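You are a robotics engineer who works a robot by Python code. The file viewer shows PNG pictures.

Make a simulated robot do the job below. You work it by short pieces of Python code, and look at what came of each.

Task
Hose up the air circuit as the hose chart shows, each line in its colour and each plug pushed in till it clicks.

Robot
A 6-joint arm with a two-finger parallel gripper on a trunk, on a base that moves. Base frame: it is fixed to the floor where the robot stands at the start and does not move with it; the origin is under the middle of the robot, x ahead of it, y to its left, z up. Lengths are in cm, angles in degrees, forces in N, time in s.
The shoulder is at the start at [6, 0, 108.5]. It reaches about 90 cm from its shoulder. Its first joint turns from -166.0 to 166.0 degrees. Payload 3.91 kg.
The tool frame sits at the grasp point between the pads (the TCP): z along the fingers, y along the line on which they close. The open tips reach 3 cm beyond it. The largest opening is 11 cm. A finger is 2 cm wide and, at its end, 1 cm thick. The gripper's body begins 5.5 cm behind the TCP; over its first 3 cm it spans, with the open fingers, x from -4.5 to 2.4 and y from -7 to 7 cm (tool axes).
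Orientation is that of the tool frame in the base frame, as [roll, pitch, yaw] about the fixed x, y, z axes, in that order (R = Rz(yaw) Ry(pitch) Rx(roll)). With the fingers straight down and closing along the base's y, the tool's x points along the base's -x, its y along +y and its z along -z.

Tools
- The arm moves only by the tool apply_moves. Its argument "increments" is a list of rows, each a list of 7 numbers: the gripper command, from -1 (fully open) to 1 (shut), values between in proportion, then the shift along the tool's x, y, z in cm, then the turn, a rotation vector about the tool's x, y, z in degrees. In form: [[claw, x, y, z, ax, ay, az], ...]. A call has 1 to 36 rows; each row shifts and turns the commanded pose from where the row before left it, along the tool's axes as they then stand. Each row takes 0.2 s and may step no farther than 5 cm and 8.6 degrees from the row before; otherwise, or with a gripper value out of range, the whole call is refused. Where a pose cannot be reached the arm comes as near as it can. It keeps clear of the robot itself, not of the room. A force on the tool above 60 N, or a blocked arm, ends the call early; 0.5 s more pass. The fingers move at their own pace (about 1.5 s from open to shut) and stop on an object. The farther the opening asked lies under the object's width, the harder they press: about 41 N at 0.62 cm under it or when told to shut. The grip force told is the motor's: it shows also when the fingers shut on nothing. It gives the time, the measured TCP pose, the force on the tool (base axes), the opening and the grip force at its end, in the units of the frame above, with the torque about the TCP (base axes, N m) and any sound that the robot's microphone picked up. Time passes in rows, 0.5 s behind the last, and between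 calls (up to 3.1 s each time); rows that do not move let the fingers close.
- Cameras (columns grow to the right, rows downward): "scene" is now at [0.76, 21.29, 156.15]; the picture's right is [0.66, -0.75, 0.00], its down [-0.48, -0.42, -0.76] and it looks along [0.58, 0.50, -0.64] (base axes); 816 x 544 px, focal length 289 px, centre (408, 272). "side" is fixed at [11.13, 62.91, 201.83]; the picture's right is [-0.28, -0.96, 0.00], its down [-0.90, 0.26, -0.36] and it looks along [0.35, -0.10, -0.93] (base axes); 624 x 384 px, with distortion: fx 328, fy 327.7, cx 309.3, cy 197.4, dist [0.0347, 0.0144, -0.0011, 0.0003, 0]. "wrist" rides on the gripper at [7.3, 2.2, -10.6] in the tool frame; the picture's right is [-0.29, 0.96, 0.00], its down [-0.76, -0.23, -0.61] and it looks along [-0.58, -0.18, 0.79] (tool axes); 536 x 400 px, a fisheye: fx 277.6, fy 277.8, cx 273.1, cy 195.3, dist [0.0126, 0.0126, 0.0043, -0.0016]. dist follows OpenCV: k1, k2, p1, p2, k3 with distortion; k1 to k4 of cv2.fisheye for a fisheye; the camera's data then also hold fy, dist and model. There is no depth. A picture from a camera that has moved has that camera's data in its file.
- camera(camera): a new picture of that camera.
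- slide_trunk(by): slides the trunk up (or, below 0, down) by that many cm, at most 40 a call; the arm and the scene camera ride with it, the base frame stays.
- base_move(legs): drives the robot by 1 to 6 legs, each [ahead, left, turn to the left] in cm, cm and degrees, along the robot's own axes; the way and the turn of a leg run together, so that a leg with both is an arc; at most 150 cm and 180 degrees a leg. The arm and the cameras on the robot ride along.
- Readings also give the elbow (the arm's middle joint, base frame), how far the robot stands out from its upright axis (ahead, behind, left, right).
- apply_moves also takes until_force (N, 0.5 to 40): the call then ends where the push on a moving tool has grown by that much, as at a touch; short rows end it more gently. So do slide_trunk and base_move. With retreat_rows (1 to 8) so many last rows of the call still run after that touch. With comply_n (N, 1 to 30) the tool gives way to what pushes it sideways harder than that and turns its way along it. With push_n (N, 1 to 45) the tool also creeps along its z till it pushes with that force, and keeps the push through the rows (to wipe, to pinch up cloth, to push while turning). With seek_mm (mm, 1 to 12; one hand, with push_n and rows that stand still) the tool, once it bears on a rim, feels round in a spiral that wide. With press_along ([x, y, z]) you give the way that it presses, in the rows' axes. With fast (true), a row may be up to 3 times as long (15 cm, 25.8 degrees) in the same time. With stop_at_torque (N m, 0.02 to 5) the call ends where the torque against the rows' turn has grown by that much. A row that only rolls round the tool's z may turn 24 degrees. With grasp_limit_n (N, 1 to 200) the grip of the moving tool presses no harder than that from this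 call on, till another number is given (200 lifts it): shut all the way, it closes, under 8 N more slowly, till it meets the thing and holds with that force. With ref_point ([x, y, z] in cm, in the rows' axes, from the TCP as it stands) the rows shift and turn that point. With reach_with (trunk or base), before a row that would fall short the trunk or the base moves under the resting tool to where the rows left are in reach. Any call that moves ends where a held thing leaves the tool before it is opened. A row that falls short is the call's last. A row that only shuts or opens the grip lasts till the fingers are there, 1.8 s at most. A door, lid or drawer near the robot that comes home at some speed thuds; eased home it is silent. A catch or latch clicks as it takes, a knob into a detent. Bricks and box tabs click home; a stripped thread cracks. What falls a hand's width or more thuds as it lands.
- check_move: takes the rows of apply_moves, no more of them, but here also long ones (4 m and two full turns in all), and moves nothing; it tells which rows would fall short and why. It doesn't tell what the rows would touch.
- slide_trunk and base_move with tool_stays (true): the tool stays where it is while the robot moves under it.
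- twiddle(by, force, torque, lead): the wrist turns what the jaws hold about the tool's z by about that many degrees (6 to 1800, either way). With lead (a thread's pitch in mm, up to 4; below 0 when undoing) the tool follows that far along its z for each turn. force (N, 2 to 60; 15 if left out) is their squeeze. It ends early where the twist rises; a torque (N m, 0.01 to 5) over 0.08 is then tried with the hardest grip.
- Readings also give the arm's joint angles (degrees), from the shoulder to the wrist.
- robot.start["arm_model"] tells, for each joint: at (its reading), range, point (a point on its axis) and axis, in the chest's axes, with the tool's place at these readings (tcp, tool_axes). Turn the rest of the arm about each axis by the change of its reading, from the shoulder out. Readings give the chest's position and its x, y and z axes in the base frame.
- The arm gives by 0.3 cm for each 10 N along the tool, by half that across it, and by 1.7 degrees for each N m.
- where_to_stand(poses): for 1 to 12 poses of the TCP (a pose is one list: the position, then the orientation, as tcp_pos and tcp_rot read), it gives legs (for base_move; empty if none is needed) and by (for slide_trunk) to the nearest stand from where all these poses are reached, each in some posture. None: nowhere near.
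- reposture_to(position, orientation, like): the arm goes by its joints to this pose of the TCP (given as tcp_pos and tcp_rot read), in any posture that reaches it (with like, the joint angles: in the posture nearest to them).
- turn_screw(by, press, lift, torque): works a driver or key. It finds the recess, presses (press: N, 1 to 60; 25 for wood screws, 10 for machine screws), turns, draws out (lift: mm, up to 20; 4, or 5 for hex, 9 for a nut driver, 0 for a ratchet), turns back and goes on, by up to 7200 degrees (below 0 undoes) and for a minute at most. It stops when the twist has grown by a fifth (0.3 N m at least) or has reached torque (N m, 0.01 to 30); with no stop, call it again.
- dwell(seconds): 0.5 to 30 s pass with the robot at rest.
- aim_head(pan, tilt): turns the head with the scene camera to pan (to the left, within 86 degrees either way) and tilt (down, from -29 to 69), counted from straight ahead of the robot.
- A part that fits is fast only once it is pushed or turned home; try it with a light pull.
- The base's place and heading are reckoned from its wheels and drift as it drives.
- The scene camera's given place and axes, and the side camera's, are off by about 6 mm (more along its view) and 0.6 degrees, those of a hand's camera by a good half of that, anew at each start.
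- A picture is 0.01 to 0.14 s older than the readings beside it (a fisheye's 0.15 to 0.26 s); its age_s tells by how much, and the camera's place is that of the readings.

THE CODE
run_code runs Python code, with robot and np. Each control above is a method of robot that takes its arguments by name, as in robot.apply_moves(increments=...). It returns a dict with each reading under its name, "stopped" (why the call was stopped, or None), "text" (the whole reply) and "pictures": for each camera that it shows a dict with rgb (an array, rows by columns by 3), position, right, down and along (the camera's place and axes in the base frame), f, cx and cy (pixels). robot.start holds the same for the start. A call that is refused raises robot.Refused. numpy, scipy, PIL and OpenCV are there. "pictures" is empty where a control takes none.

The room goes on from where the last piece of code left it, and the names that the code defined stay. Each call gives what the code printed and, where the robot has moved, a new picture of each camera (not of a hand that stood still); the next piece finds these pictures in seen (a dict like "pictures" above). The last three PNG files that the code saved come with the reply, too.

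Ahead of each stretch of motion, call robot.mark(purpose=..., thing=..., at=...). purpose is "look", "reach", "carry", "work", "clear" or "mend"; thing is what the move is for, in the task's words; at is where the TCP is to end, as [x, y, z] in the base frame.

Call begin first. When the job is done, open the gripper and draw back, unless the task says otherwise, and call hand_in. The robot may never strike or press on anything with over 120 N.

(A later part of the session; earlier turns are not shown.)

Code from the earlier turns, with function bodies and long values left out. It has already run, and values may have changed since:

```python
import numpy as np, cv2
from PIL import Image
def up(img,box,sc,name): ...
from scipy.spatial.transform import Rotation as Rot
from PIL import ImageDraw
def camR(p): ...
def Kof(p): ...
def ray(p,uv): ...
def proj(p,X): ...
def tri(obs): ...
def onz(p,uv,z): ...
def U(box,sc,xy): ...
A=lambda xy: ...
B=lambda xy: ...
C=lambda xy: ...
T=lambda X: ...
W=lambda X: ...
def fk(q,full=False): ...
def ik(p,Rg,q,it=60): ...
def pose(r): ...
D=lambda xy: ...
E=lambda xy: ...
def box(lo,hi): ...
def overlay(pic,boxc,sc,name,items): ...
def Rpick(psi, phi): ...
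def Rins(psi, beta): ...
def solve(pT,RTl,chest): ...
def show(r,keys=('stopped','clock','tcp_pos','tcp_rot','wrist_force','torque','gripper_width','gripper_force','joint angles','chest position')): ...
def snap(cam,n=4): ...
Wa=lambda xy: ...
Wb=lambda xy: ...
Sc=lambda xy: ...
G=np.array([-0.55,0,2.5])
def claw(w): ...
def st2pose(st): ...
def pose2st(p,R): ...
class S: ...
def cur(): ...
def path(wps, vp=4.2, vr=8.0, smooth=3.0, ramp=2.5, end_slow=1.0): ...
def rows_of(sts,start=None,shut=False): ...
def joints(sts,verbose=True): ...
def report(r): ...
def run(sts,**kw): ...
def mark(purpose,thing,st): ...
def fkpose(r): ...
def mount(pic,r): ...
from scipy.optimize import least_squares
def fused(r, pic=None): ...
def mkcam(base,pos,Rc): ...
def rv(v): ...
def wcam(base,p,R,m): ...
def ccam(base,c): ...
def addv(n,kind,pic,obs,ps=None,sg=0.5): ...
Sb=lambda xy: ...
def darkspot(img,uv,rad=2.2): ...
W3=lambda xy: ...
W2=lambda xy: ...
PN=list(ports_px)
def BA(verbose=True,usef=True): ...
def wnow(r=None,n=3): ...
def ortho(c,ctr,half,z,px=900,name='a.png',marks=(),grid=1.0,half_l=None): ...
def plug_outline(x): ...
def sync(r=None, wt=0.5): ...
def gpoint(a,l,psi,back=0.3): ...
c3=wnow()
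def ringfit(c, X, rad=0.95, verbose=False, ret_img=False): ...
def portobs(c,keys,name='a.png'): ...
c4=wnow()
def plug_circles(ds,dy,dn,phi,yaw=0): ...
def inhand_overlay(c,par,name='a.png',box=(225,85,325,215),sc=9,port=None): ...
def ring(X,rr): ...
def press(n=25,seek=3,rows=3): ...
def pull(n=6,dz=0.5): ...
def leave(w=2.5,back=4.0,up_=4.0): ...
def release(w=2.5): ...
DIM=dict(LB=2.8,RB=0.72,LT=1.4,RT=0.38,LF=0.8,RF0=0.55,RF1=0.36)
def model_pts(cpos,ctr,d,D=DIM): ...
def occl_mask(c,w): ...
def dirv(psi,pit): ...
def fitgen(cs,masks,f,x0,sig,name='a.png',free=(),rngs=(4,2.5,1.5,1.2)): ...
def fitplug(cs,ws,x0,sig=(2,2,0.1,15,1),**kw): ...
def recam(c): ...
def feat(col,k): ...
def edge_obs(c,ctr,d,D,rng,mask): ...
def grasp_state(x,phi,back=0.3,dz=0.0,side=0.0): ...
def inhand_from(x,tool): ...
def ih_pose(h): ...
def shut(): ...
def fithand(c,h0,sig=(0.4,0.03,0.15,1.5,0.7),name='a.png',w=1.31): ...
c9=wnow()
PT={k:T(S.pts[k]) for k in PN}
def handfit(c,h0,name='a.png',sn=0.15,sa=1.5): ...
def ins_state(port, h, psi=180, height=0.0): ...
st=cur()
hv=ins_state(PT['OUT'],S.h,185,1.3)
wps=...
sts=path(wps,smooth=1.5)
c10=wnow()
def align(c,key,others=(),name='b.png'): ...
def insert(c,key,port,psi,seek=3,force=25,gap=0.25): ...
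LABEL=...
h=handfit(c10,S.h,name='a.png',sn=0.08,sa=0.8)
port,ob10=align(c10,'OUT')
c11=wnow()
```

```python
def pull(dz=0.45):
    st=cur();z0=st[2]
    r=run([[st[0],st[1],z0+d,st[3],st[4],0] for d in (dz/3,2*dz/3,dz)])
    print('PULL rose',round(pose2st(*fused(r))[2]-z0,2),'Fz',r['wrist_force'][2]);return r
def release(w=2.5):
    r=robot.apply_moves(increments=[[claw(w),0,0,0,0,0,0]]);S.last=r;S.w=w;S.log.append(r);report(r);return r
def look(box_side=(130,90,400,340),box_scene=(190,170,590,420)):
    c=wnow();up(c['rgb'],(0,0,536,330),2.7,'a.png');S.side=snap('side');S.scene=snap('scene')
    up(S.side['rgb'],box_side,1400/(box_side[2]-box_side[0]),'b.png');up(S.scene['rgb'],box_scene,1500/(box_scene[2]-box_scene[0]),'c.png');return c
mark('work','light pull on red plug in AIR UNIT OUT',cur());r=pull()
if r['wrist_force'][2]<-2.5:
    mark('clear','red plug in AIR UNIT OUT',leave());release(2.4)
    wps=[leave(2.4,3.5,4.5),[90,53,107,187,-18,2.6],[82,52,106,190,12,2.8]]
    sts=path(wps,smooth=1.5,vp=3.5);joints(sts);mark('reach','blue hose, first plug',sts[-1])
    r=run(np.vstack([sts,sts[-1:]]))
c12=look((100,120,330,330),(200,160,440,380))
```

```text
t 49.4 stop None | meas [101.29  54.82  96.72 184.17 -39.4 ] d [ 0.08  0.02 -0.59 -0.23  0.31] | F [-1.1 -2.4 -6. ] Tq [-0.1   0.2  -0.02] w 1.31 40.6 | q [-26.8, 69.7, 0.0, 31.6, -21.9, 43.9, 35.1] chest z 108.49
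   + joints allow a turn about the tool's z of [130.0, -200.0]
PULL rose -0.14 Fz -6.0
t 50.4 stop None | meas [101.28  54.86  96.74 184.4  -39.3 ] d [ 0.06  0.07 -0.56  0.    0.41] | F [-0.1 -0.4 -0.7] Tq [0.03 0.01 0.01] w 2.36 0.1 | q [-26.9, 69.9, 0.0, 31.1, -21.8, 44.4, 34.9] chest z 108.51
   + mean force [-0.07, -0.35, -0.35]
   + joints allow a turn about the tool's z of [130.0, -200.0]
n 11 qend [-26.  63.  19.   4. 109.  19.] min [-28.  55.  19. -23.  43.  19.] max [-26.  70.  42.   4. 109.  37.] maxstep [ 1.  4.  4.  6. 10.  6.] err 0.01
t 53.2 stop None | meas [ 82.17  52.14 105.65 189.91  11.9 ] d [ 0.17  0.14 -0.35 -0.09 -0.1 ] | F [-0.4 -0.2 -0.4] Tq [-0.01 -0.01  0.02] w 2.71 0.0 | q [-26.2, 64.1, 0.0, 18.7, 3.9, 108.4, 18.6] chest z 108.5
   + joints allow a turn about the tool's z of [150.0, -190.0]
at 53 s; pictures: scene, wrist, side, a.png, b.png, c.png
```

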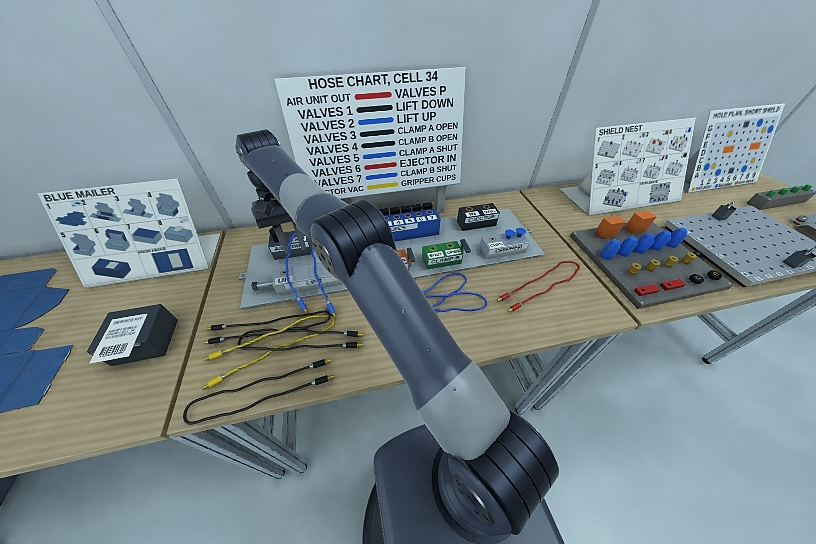

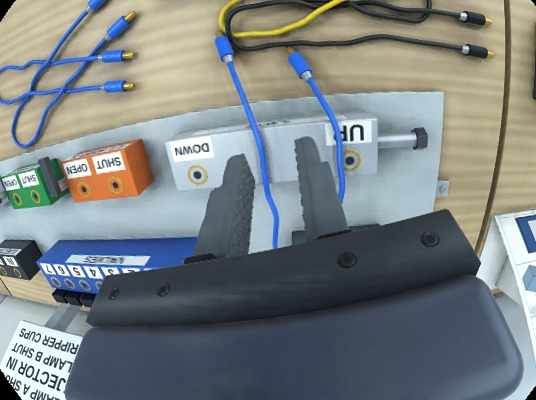

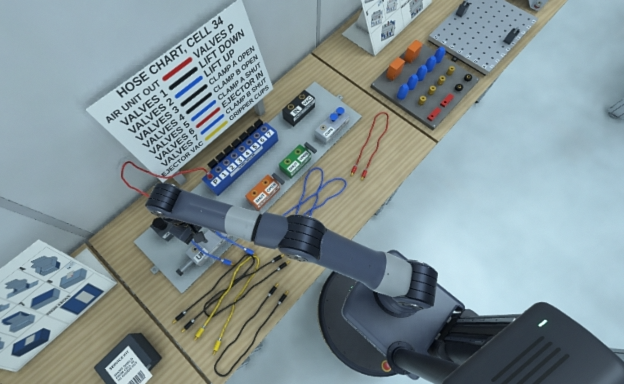

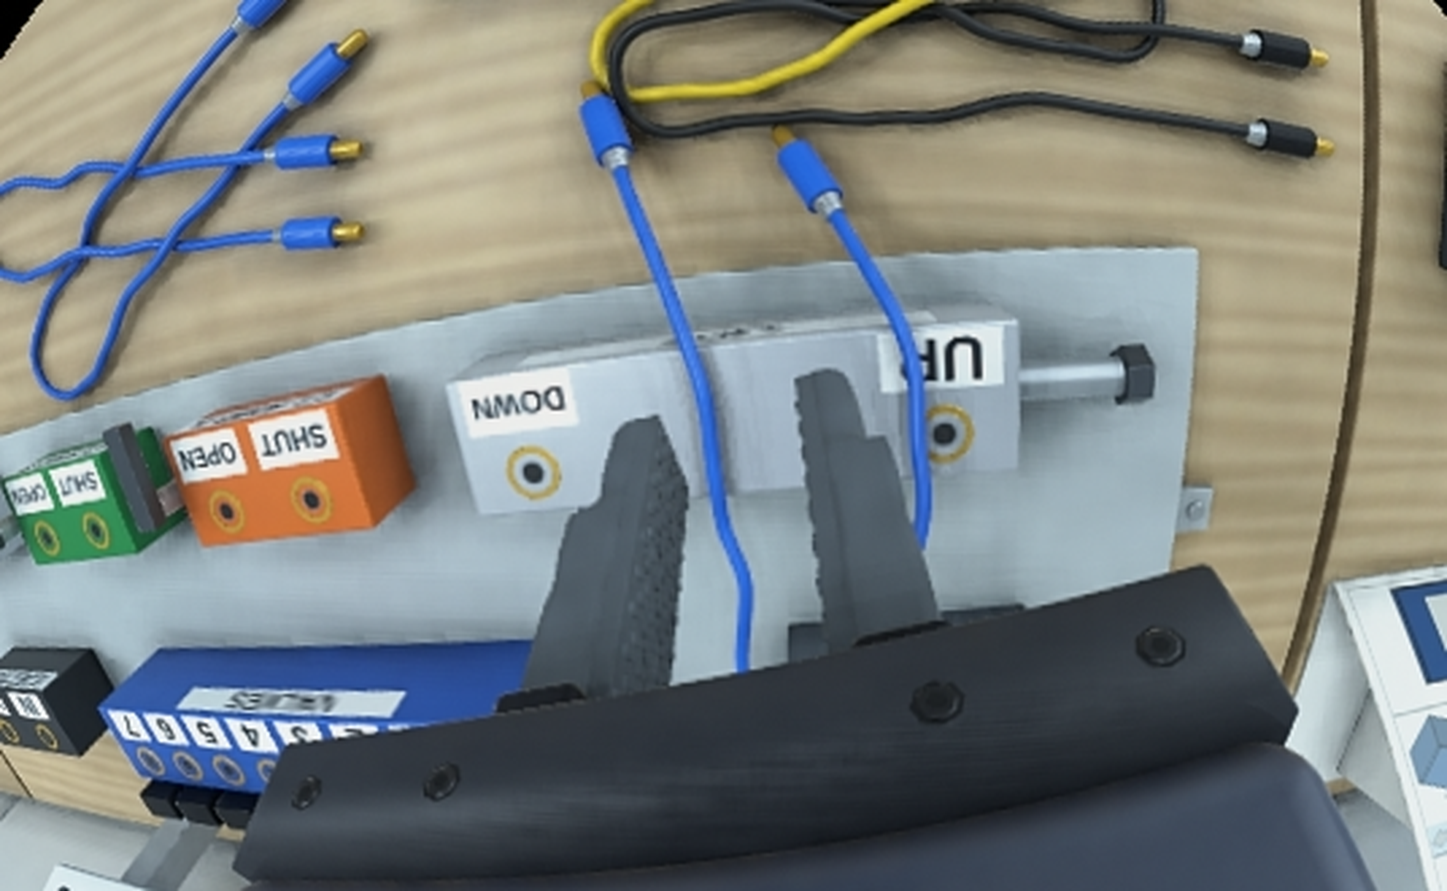

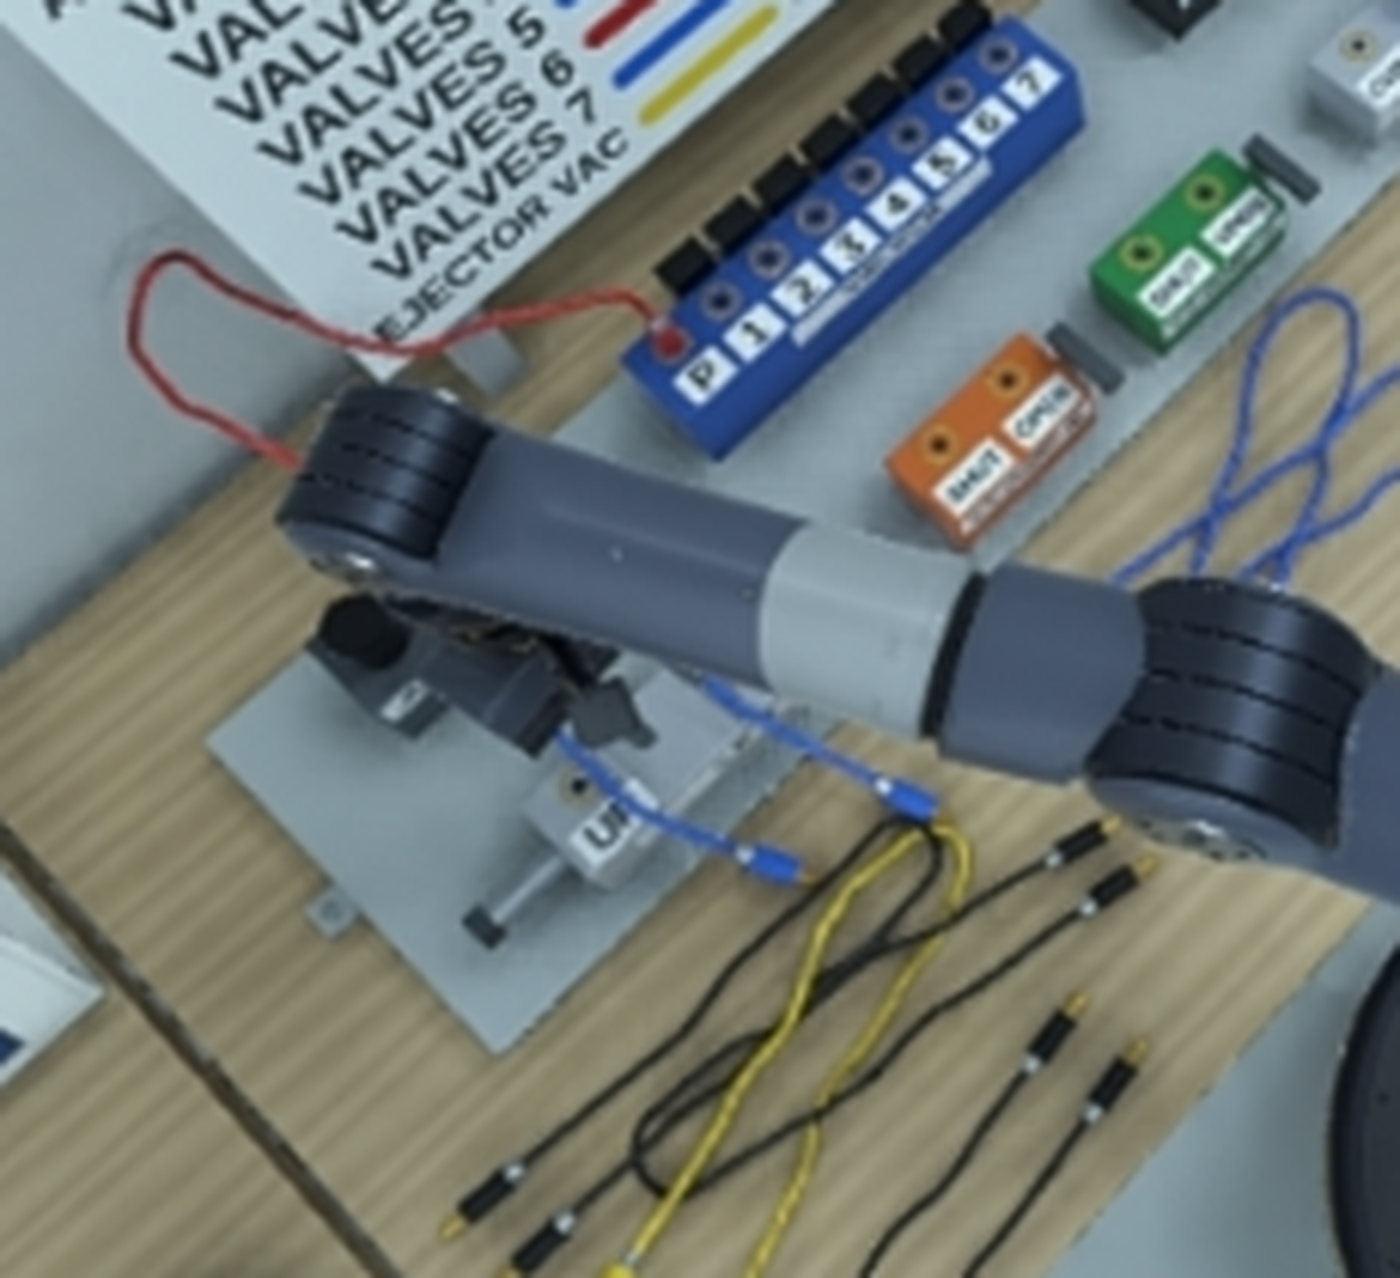

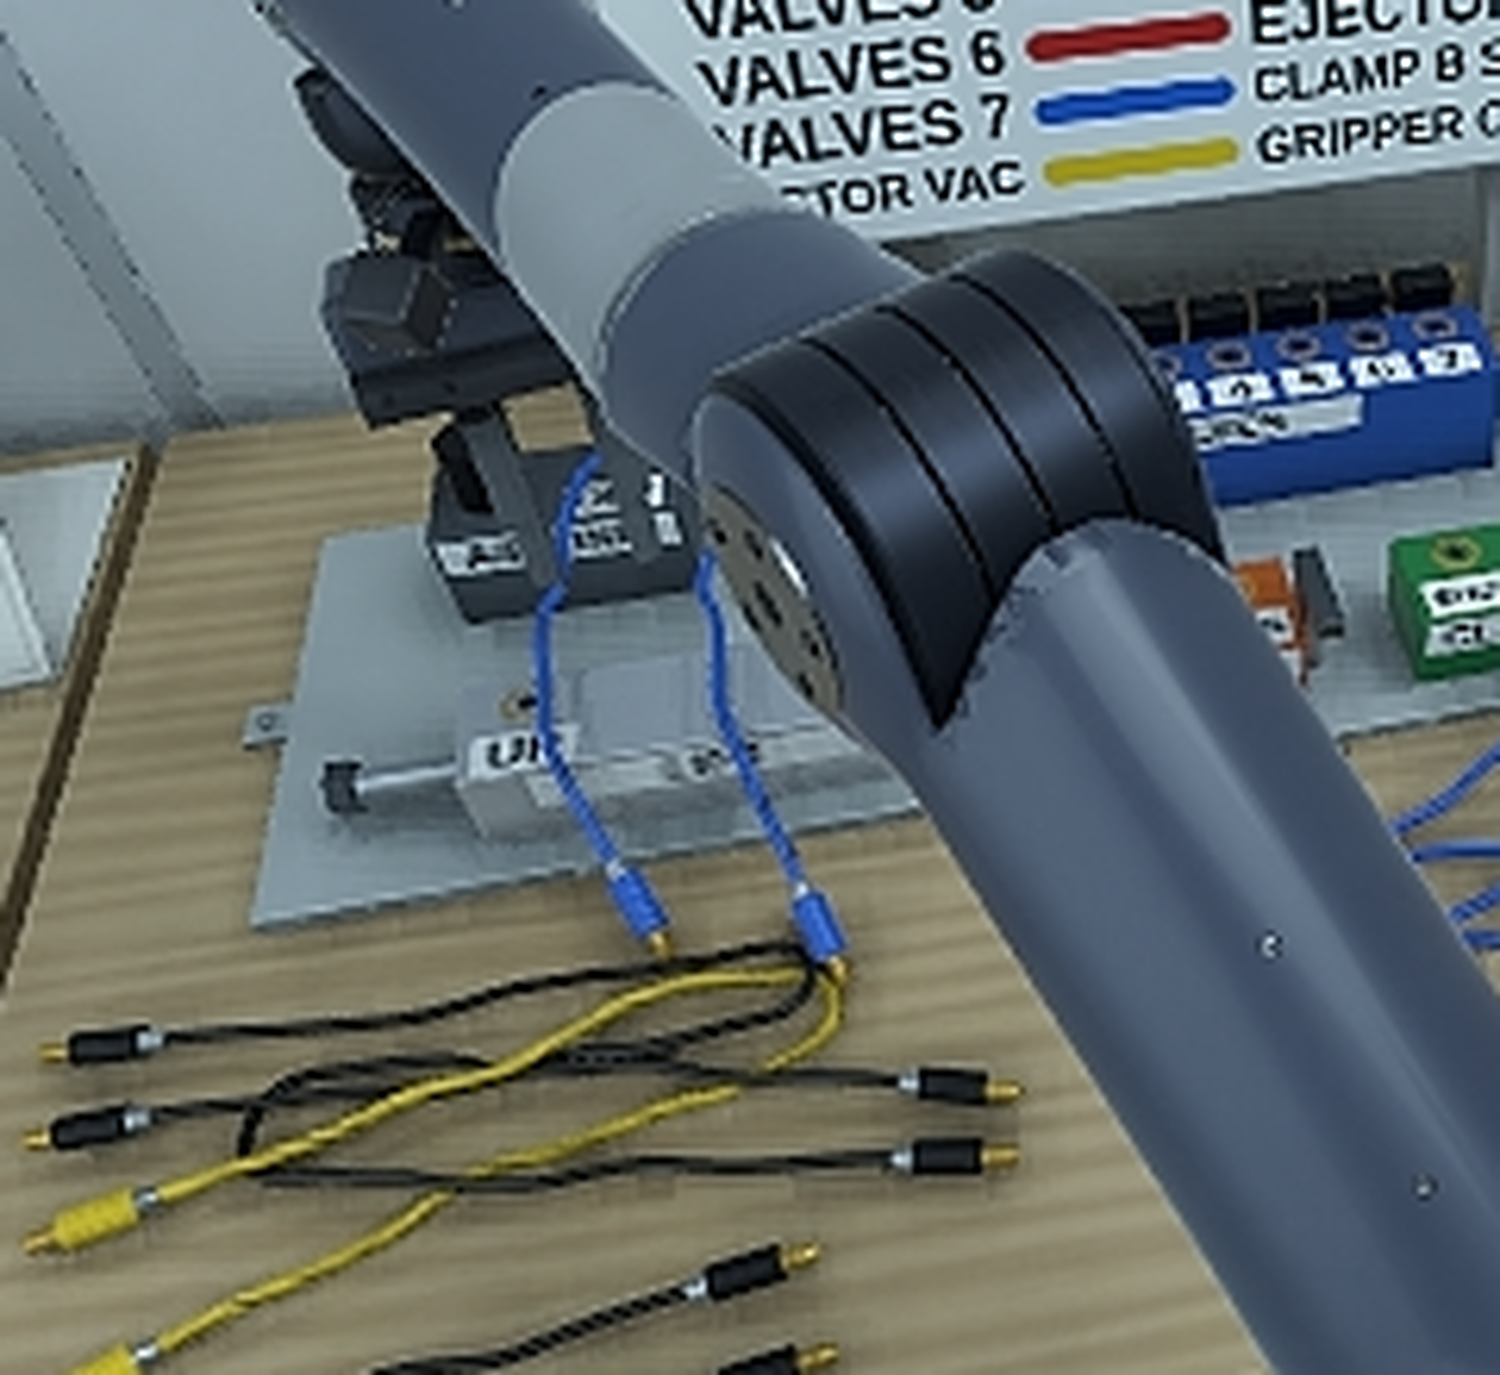

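```python
ob12=portobs(c12,['DOWN','BS','BO','7','6','5'],name=None)
for k,uv in {'UP':(944,433),'AS':(311,498),'AO':(227,511)}.items(): ob12[k]=darkspot(c12['rgb'],U((0,0),2.7,uv),3.2)
addv('w12','wrist',c12['raw'],ob12,c12['tool'],sg=0.3)
BA();PT={k:T(S.pts[k]) for k in PN}
def fixedcams():
    a=dict(S.cams['side']);a['rgb']=S.side['rgb'];b=dict(S.cams['s2']);b['rgb']=S.scene['rgb'];a.pop('sm',None);b.pop('sm',None);return a,b
sd,sc=fixedcams();c12=recam(c12)
Ua=lambda xy:U((0,0),2.7,xy);Ub=lambda xy:U((100,120),1400/230,xy);Uc=lambda xy:U((200,160),1500/240,xy)
def from_ends(tip,fer):
    tip=T(tip);fer=T(fer);d=tip-fer;L=np.linalg.norm(d);d/=L
    return np.r_[tip-d*(DIM['LT']+DIM['LB']/2)*L/5.08,np.degrees(np.arctan2(d[1],d[0]))%360,np.degrees(np.arcsin(d[2]))],L
S.col='blue'
for nm,(t,f) in {'left':(((778,127),(812,881),(668,954)),((833,211),(738,853),(613,862))),'right':(((588,83),(948,819),(842,978)),((620,168),(877,783),(799,883)))}.items():
    tp,e1=tri([(c12,Ua(t[0])),(sd,Ub(t[1])),(sc,Uc(t[2]))]);fr,e2=tri([(c12,Ua(f[0])),(sd,Ub(f[1])),(sc,Uc(f[2]))])
    x0,L=from_ends(tp,fr);print(nm,x0.round(2),L,np.round(e1,2),np.round(e2,2))
    globals()['x_'+nm]=fitplug([c12],[2.7],x0,(0.3,0.3,0.25,5,5),name=nm+'.png')
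```

```text
DOWN [197.  174.7] [-0.08 -0.03] 56.4 0.98
BS [ 35.  196.1] [-0.15  0.  ] 15.3 0.95
BO [ 16.8 198.9] [-0.18 -0.02] 11.6 0.95
7 [ 55.3 281.5] [-0.21 -0.03] 13.7 0.97
6 [ 69.  283.2] [-0.21 -0.02] 16.4 0.96
5 [ 84.2 284.9] [-0.2  -0.03] 20.7 0.97
s0 [-0.04  0.73 -0.   -0.17  0.51  0.18] rms 0.25 worst k1a 0.7
side [-0.04  0.98  0.48  0.55  0.47  0.64] rms 0.3 worst r2a 0.8
s2 [ 0.01  0.6   0.1  -0.05 -0.24 -0.12] rms 0.13 worst k2a 0.4
w1 [-0.01 -0.05  0.02 -0.07 -0.    0.04] rms 0.29 worst k3a 0.6
w2 [-0.01  0.    0.02  0.03 -0.03 -0.06] rms 0.48 worst CUPS 0.8
w0 [-0.42  1.17 -0.18  0.56 -0.02  0.65] rms 0.23 worst b2a 0.5
w3 [-0.08  0.08 -0.06  0.01  0.02  0.08] rms 0.06 worst BS 0.1
w4 [ 0.05 -0.04  0.04  0.03  0.01 -0.09] rms 0.07 worst 5 0.1
w7 [ 0.04 -0.    0.01  0.01 -0.   -0.06] rms 0.13 worst BS 0.2
w10 [-0.03 -0.01 -0.05 -0.    0.01  0.  ] rms 0.06 worst OUT 0.1
w12 [ 0.03  0.03  0.01 -0.   -0.03  0.11] rms 0.05 worst 5 0.1
finger [[0.5, 0.3], [-0.0, 0.7], [-0.6, -0.3], [1.3, -0.6], [1.2, -0.1], [-1.6, 0.3]] [0.9643184  2.63152734]
mount [0.2  0.16 0.05 0.33 0.26 0.14] +- [0.06 0.04 0.09 0.13 0.08 0.08]
OUT [101.3   54.74  95.13] [0.09 0.08 0.1 ]
P [101.46  38.    96.12] [0.08 0.05 0.1 ]
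1 [101.5   34.2   96.13] [0.08 0.05 0.1 ]
2 [101.54  30.39  96.13] [0.09 0.05 0.1 ]
3 [101.57  26.58  96.13] [0.09 0.05 0.1 ]
4 [101.61  22.78  96.13] [0.09 0.05 0.1 ]
5 [101.64  18.97  96.12] [0.09 0.05 0.1 ]
6 [101.68  15.17  96.12] [0.1  0.05 0.1 ]
7 [101.71  11.36  96.12] [0.1  0.06 0.1 ]
IN [101.85  -3.1   95.12] [0.13 0.08 0.12]
VAC [101.9   -9.48  95.12] [0.15 0.09 0.12]
UP [86.26 58.61 93.74] [0.08 0.08 0.12]
DOWN [86.4  42.54 93.75] [0.07 0.05 0.11]
AS [86.52 31.33 93.71] [0.07 0.05 0.11]
AO [86.58 25.73 93.71] [0.08 0.05 0.12]
BS [86.68 14.34 93.73] [0.08 0.06 0.12]
BO [86.74  8.74 93.73] [0.09 0.07 0.12]
CUPS [86.84 -5.21 93.64] [0.12 0.1  0.13]
tip z 88.85
left [ 76.44  54.42  90.34 205.82 -34.05] 4.662188900522117 [0.11 0.21 0.13] [0.06 0.13 0.08]
fit [ 76.52   54.386  91.49  206.198 -35.867] +- [0.015 0.01  0.332 0.487 0.936] pts [60] med 0.45
right [ 73.67  46.75  90.09 198.59 -27.57] 4.610825665338781 [0.06 0.06 0.05] [0.05 0.08 0.1 ]
fit [ 74.134  47.674  93.716 200.244 -37.151] +- [0.04  0.073 0.31  0.601 0.716] pts [52] med 0.24
at 53 s; pictures: left.png, right.png
```

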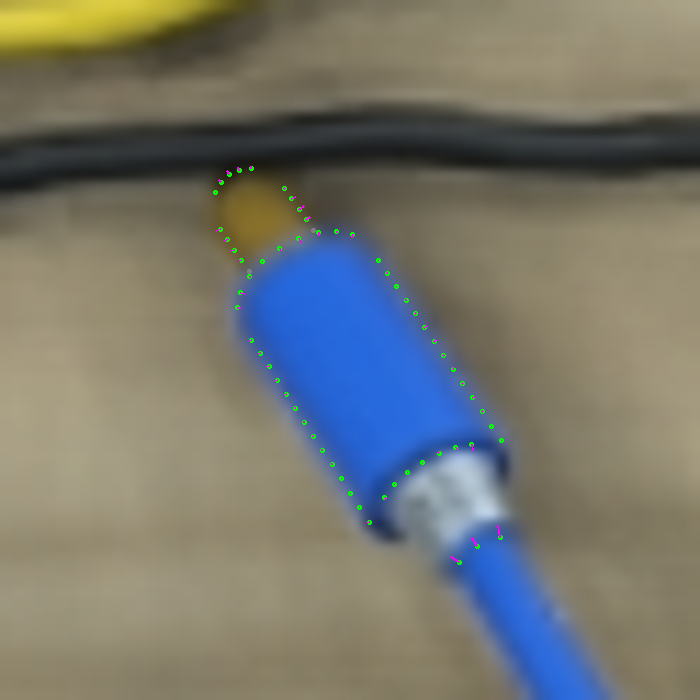

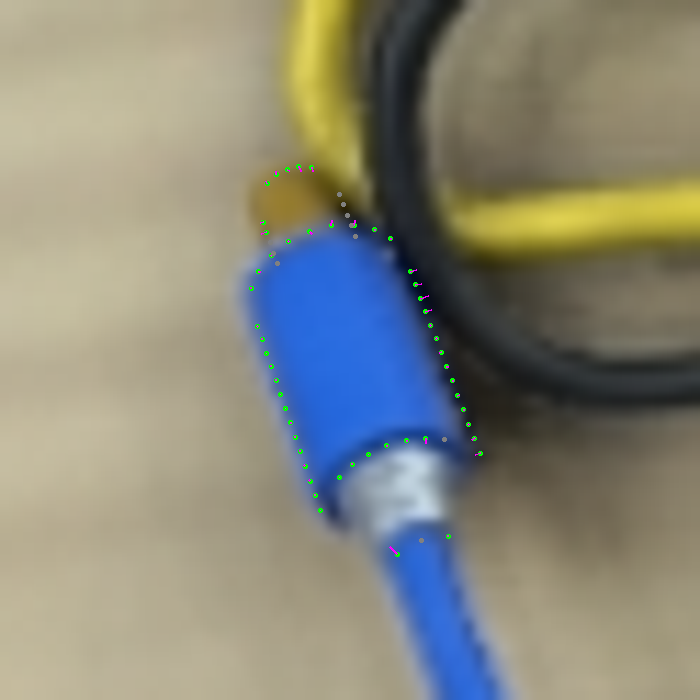

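```python
def fitgen(cs,masks,f,x0,sig,name='a.png',free=(),rngs=(4,2.5,1.5,1.2),xs=None,bias=0.0):
    x0=np.array(x0,float);sig=np.array(sig,float);n=len(x0);nv=len(cs)
    x=np.r_[x0 if xs is None else xs,bias and 0.0,np.zeros(3*(nv-1))].astype(float)
    def un(x):
        ctr,d=f(x[:n]);return ctr,d,DIM,np.r_[np.zeros(3),x[n+1:]].reshape(-1,3)
    for rng in rngs:
        ctr,d,D,off=un(x);ob=[edge_obs(c,ctr+o,d,D,rng,m) for c,m,o in zip(cs,masks,off)]
        def res(x):
            ctr,d,D,off=un(x);o=[np.tile(np.r_[(x[:n]-x0)/sig,off.ravel()/0.09,x[n]/max(bias,1e-3)],25)/5]
            for c,(uv,nn,ok,K),of in zip(cs,ob,off):o.append(((((proj(c,model_pts(c['position'],ctr+of,d,D)[0])-uv)*nn).sum(1)+x[n])/0.5)[ok])
            return np.concatenate(o)
        sol=least_squares(res,x,loss='cauchy',f_scale=1.2 if rng<2 else 4,x_scale='jac');x=sol.x
    ctr,d,D,off=un(x);sd=np.sqrt(np.diag(np.linalg.pinv(sol.jac.T@sol.jac)));ims=[]
    for c,(uv,nn,ok,K),of in zip(cs,ob,off):
        pm=proj(c,model_pts(c['position'],ctr+of,d,D)[0]);m=(pm.max(0)+pm.min(0))/2;h=int(np.abs(pm-m).max()+18);x0_,y0_=int(m[0]-h),int(m[1]-h);k=560/(2*h)
        im=Image.fromarray(c['rgb']).crop((x0_,y0_,x0_+2*h,y0_+2*h)).resize((560,560),Image.BICUBIC);dr=ImageDraw.Draw(im)
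        for a,b,o in zip(pm,uv,ok):
            a=(a-[x0_,y0_]+.5)*k;b=(b-[x0_,y0_]+.5)*k;dr.ellipse([a[0]-1.5,a[1]-1.5,a[0]+1.5,a[1]+1.5],fill='lime' if o else 'grey')
            if o:dr.line([tuple(a),tuple(b)],fill='magenta',width=2)
        ims.append(np.array(im))
    S.fitim=np.hstack(ims)
    if name:Image.fromarray(S.fitim).save(name)
    print('fit',x[:n+1].round(3),'+-',sd[:n+1].round(3),'pts',[int(o[2].sum()) for o in ob]);return x[:n]
def fithand(c,h0,sig=(0.4,0.03,0.15,1.5,0.7),name='a.png',w=1.31):
    ct=wcam(c['raw'],np.zeros(3),np.eye(3),S.m);ct['raw']=c['raw']
    return fitgen([ct],[occl_mask(ct,w)],ih_pose,h0,sig,name=name,rngs=(3,2,1.5,1.2),bias=0.1)
S.col='red';S.dy0=fithand(c4,[0.2,0,0.1,55,0],(0.4,0.3,0.01,0.1,0.1),name=None)[1];S.col='blue'
x0=np.array([76.47,54.4,90.15,206,-33])
def hover_of(g,back=1.5,up_=4.0,w=2.9):
    return [g[0]-back*np.cos(np.radians(g[3])),g[1]-back*np.sin(np.radians(g[3])),g[2]+up_,g[3],g[4],w]
sync(wt=0.7)
g=grasp_state(x0,22);hv=hover_of(g,2.0,4.0)
sts=path([hv]);joints(sts);mark('reach','blue hose, first plug',g)
r=run(np.vstack([sts,sts[-1:]]))
c13=wnow();up(c13['rgb'],(120,0,420,260),4.5,'b.png')
x=fitplug([c13,c12],[2.9,2.7],x0,(0.4,0.4,0.3,5,6),bias=0.3)
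```

```text
fit [ 0.052 -0.036  0.1   55.004  0.003 -0.025] +- [0.012 0.008 0.01  0.099 0.096 0.078] pts [40]
n 6 qend [-31.  75.  18.   3. 108.   7.] min [-31.  64.  18.   3. 107.   7.] max [-26.  75.  21.   4. 108.  19.] maxstep [1. 3. 1. 0. 0. 3.] err 0.01
t 55.0 stop None | meas [ 78.7   55.44  94.14 206.44  21.7 ] d [ 0.21  0.06 -0.17  0.44 -0.3 ] | F [-0.  -0.2  0.1] Tq [0.02 0.01 0.03] w 2.83 0.0 | q [-30.9, 74.8, 0.0, 18.7, 2.3, 108.1, 6.5] chest z 108.5
   + joints allow a turn about the tool's z of [160.0, -170.0]
fit [ 76.736  54.588  90.275 206.183 -35.915   0.408] +- [0.014 0.019 0.165 0.327 0.756 0.068] pts [60, 56]
at 55 s; pictures: scene, wrist, side, b.png, a.png
```

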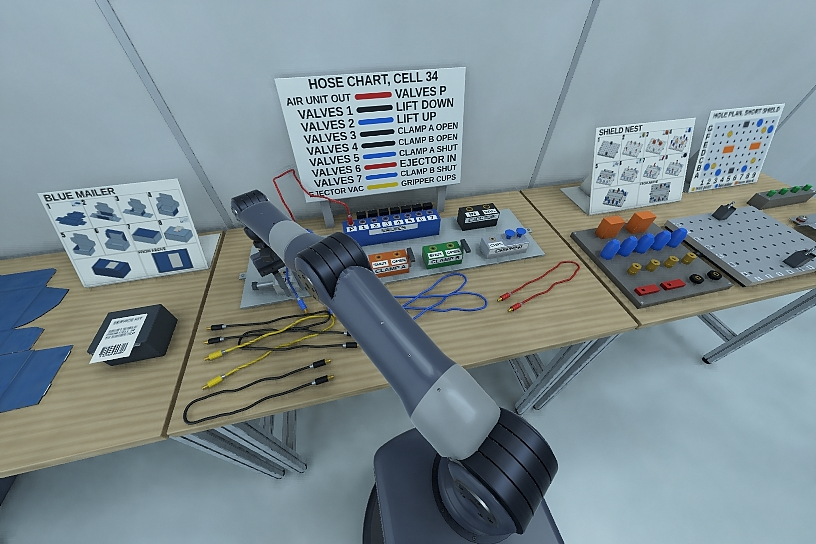

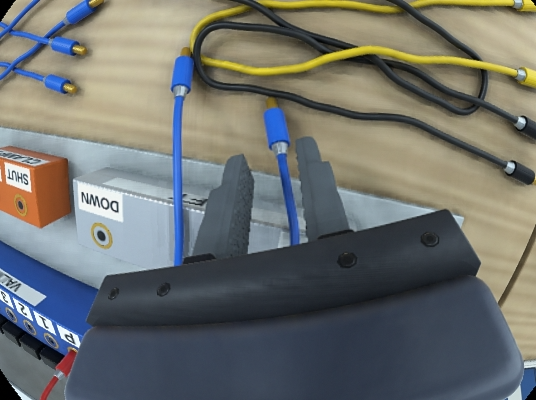

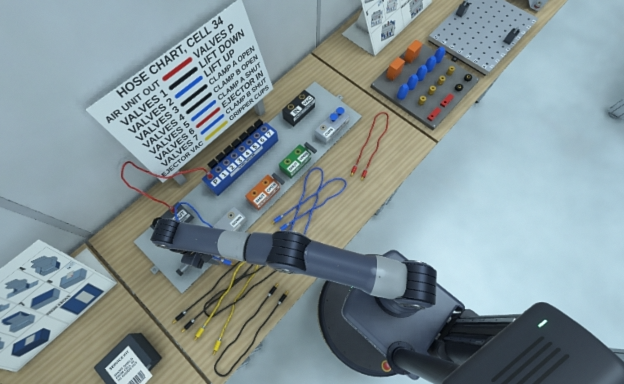

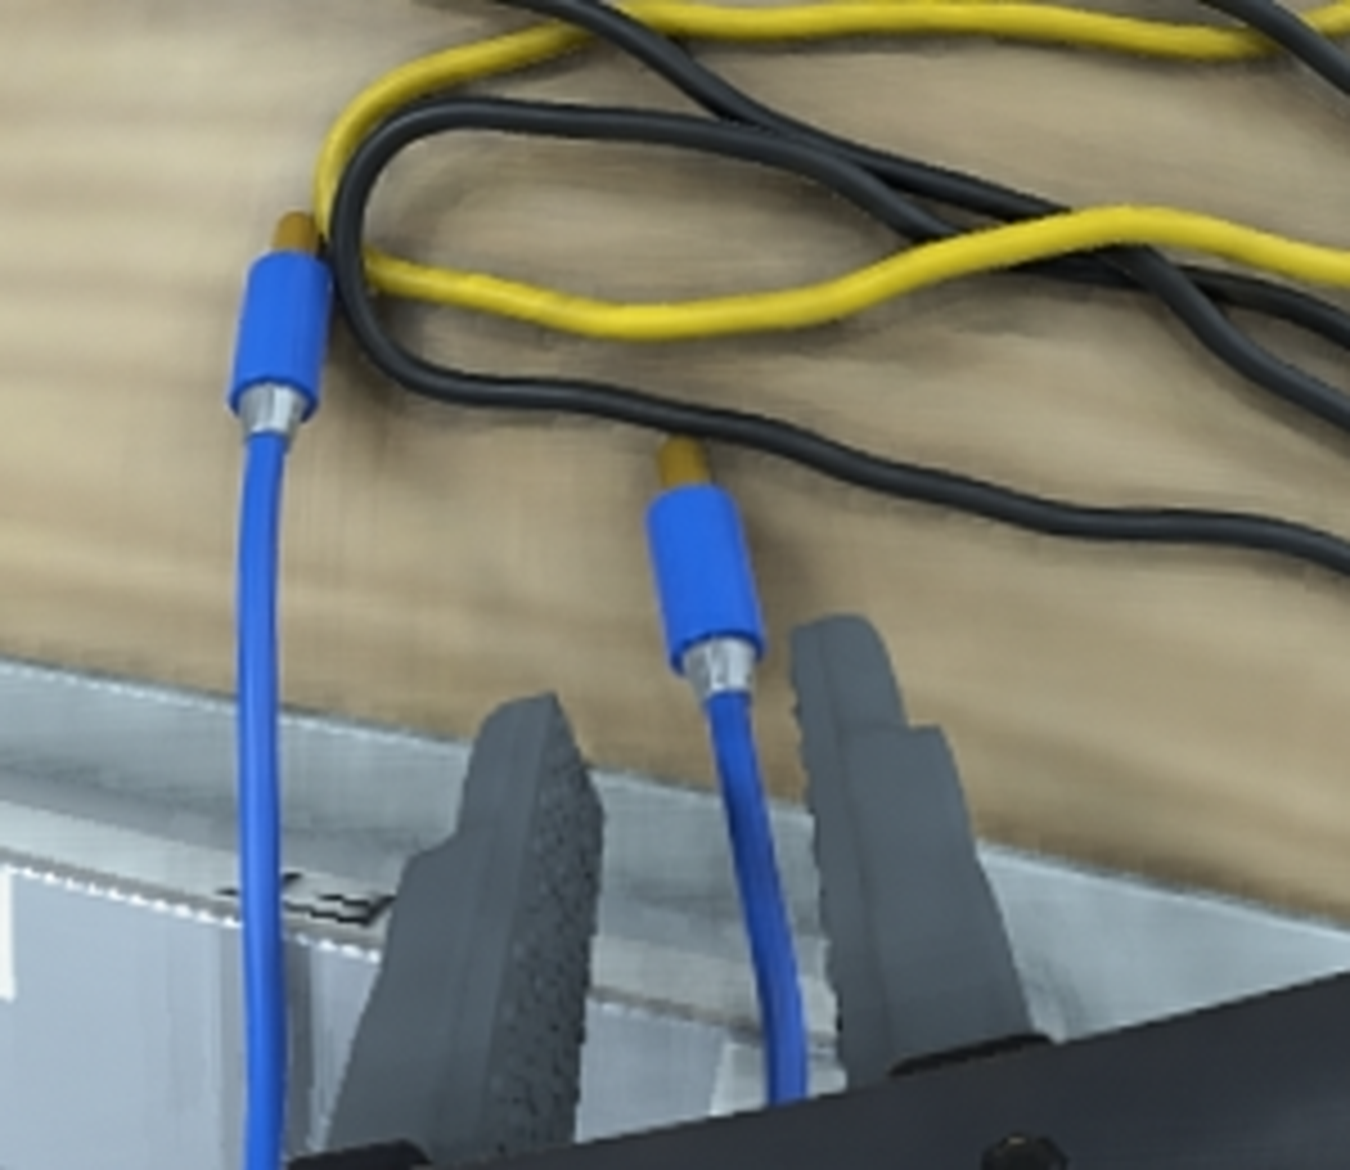

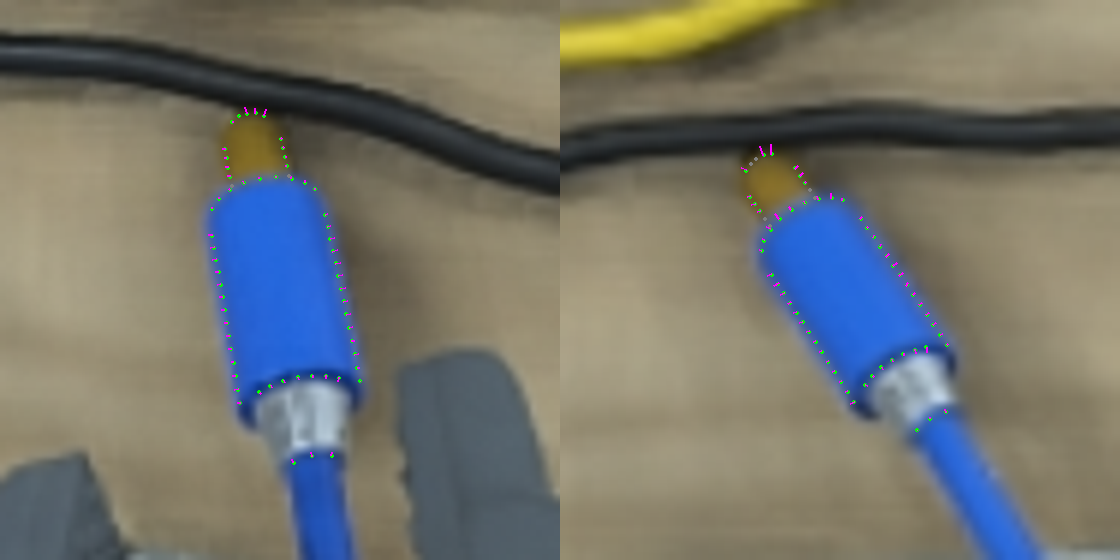

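```python
S.bias={'red':0.0,'blue':0.4,'black':0.2,'yellow':0.0}
_edge_obs=edge_obs
def edge_obs(c,ctr,d,D,rng,mask):
    uv,n,ok,K=_edge_obs(c,ctr,d,D,rng,mask);b=np.where(np.isin(K,['tip','end']),0,S.bias[S.col]);return uv-n*b[:,None],n,ok,K
def grasp_state(x,phi,back=0.4,deep=0.0,side=0.0):
    d=T(dirv(x[3],x[4]));y=np.array([-np.sin(np.radians(x[3])),np.cos(np.radians(x[3])),0]);n=np.cross(d,y)
    g=np.array(x[:3])-back*d+side*y-deep*n
    return [float(g[0]),float(g[1]),float(g[2]),float(x[3]),phi]
def grab(c,x,g,w=2.3,wt=0.8):
    p,R=c['tool'];S.cmd=(S.cmd[0]+wt*(p-S.cmd[0]),Rot.from_rotvec(wt*Rot.from_matrix(R@S.cmd[1].T).as_rotvec()).as_matrix()@S.cmd[1])
    st=cur();g=list(g);g[3]+=360*round((st[3]-g[3])/360)
    zt=T(st2pose(g)[1][:,2]);v=np.array([0,0,1.])-0.5*zt;v/=np.linalg.norm(v)
    r=run(path([list(np.array(g[:3])+1.8*v)+[g[3],g[4],w],g+[w]],smooth=0.6,end_slow=1.3));t1=fused(r)
    r=shut();t2=fused(r)
    S.h=inhand_from(x,((t1[0]+t2[0])/2,t2[1]));print('h geom',S.h.round(2));return r
def carry(wps,key,psi,height=1.3,drop=3.5,thing='',smooth=1.5,**kw):
    hv=ins_state(PT[key],S.h,psi,height)
    sts=path([list(w)+[0] for w in wps]+[[hv[0],hv[1],hv[2]+drop,hv[3],hv[4],0],hv+[0]],smooth=smooth,**kw);joints(sts)
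    mark('carry',thing+' to '+LABEL[key],hv);return run(np.vstack([sts,sts[-1:]]))
x=fitplug([c13,c12],[2.9,2.7],x0,(0.4,0.4,0.3,5,6),bias=0.15,name=None)
g=grasp_state(x,19,deep=0.25);print(g)
r=grab(c13,x,g)
c14=wnow();S.h=handfit(c14,S.h,name='d.png',sn=0.2,sa=2)
assert 1.2<r['gripper_width']<1.45
st=cur()
r=carry([[st[0]+.8,st[1]+.4,95,204,12],[81,57,101.5,197,-18]],'UP',192,drop=3,thing='blue hose, first plug')
c15=look((100,120,330,330),(200,160,440,380))
```

```text
fit [ 76.735  54.586  90.254 206.218 -35.8     0.067] +- [0.013 0.018 0.16  0.371 0.705 0.064] pts [60, 56]
[77.1572480160735, 54.79366468751819, 90.28566590879068, 206.2183228588075, 19]
t 56.4 stop None | meas [ 77.08  54.66  90.26 206.27  19.2 ] d [-0.08 -0.14 -0.03  0.05  0.2 ] | F [-0.   0.4 -0.1] Tq [0.   0.   0.03] w 2.3 0.1 | q [-31.1, 70.4, 0.0, 34.0, 2.5, 94.5, 6.0] chest z 108.5
   + joints allow a turn about the tool's z of [160.0, -170.0]
t 57.0 stop None | meas [ 77.    54.62  90.37 206.4   18.9 ] d [-0.15 -0.17  0.08  0.18 -0.1 ] | F [ 0.1 -0.3  0.3] Tq [ 0.03 -0.02 -0.03] w 1.32 40.6 | q [-31.2, 70.1, 0.0, 34.5, 2.2, 94.0, 6.2] chest z 108.5
   + mean force [0.03, 0.27, -0.03]
   + joints allow a turn about the tool's z of [160.0, -170.0]
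h geom [ 0.28  0.    0.13 54.7   0.  ]
fit [ 0.6   -0.02  -0.039 53.677  0.107  0.098] +- [0.038 0.013 0.078 0.701 0.216 0.093] pts [41]
n 10 qend [-36.  50.  66. -27.  33.  44.] min [-36.  46.  34. -27.  33.   6.] max [-31.  70.  66.   2.  94.  44.] maxstep [1. 6. 6. 8. 9. 9.] err 0.01
t 59.7 stop None | meas [ 86.05  58.6   98.49 192.09 -35.9 ] d [-0.16 -0.01 -0.04  0.09  0.42] | F [-0.5 -0.6  0.3] Tq [ 0.03  0.01 -0.01] w 1.32 41.0 | q [-35.5, 50.0, 0.0, 65.8, -26.4, 33.6, 43.2] chest z 108.5
   + joints allow a turn about the tool's z of [130.0, -210.0]
at 60 s; pictures: scene, wrist, side, a.png, b.png, c.png
```

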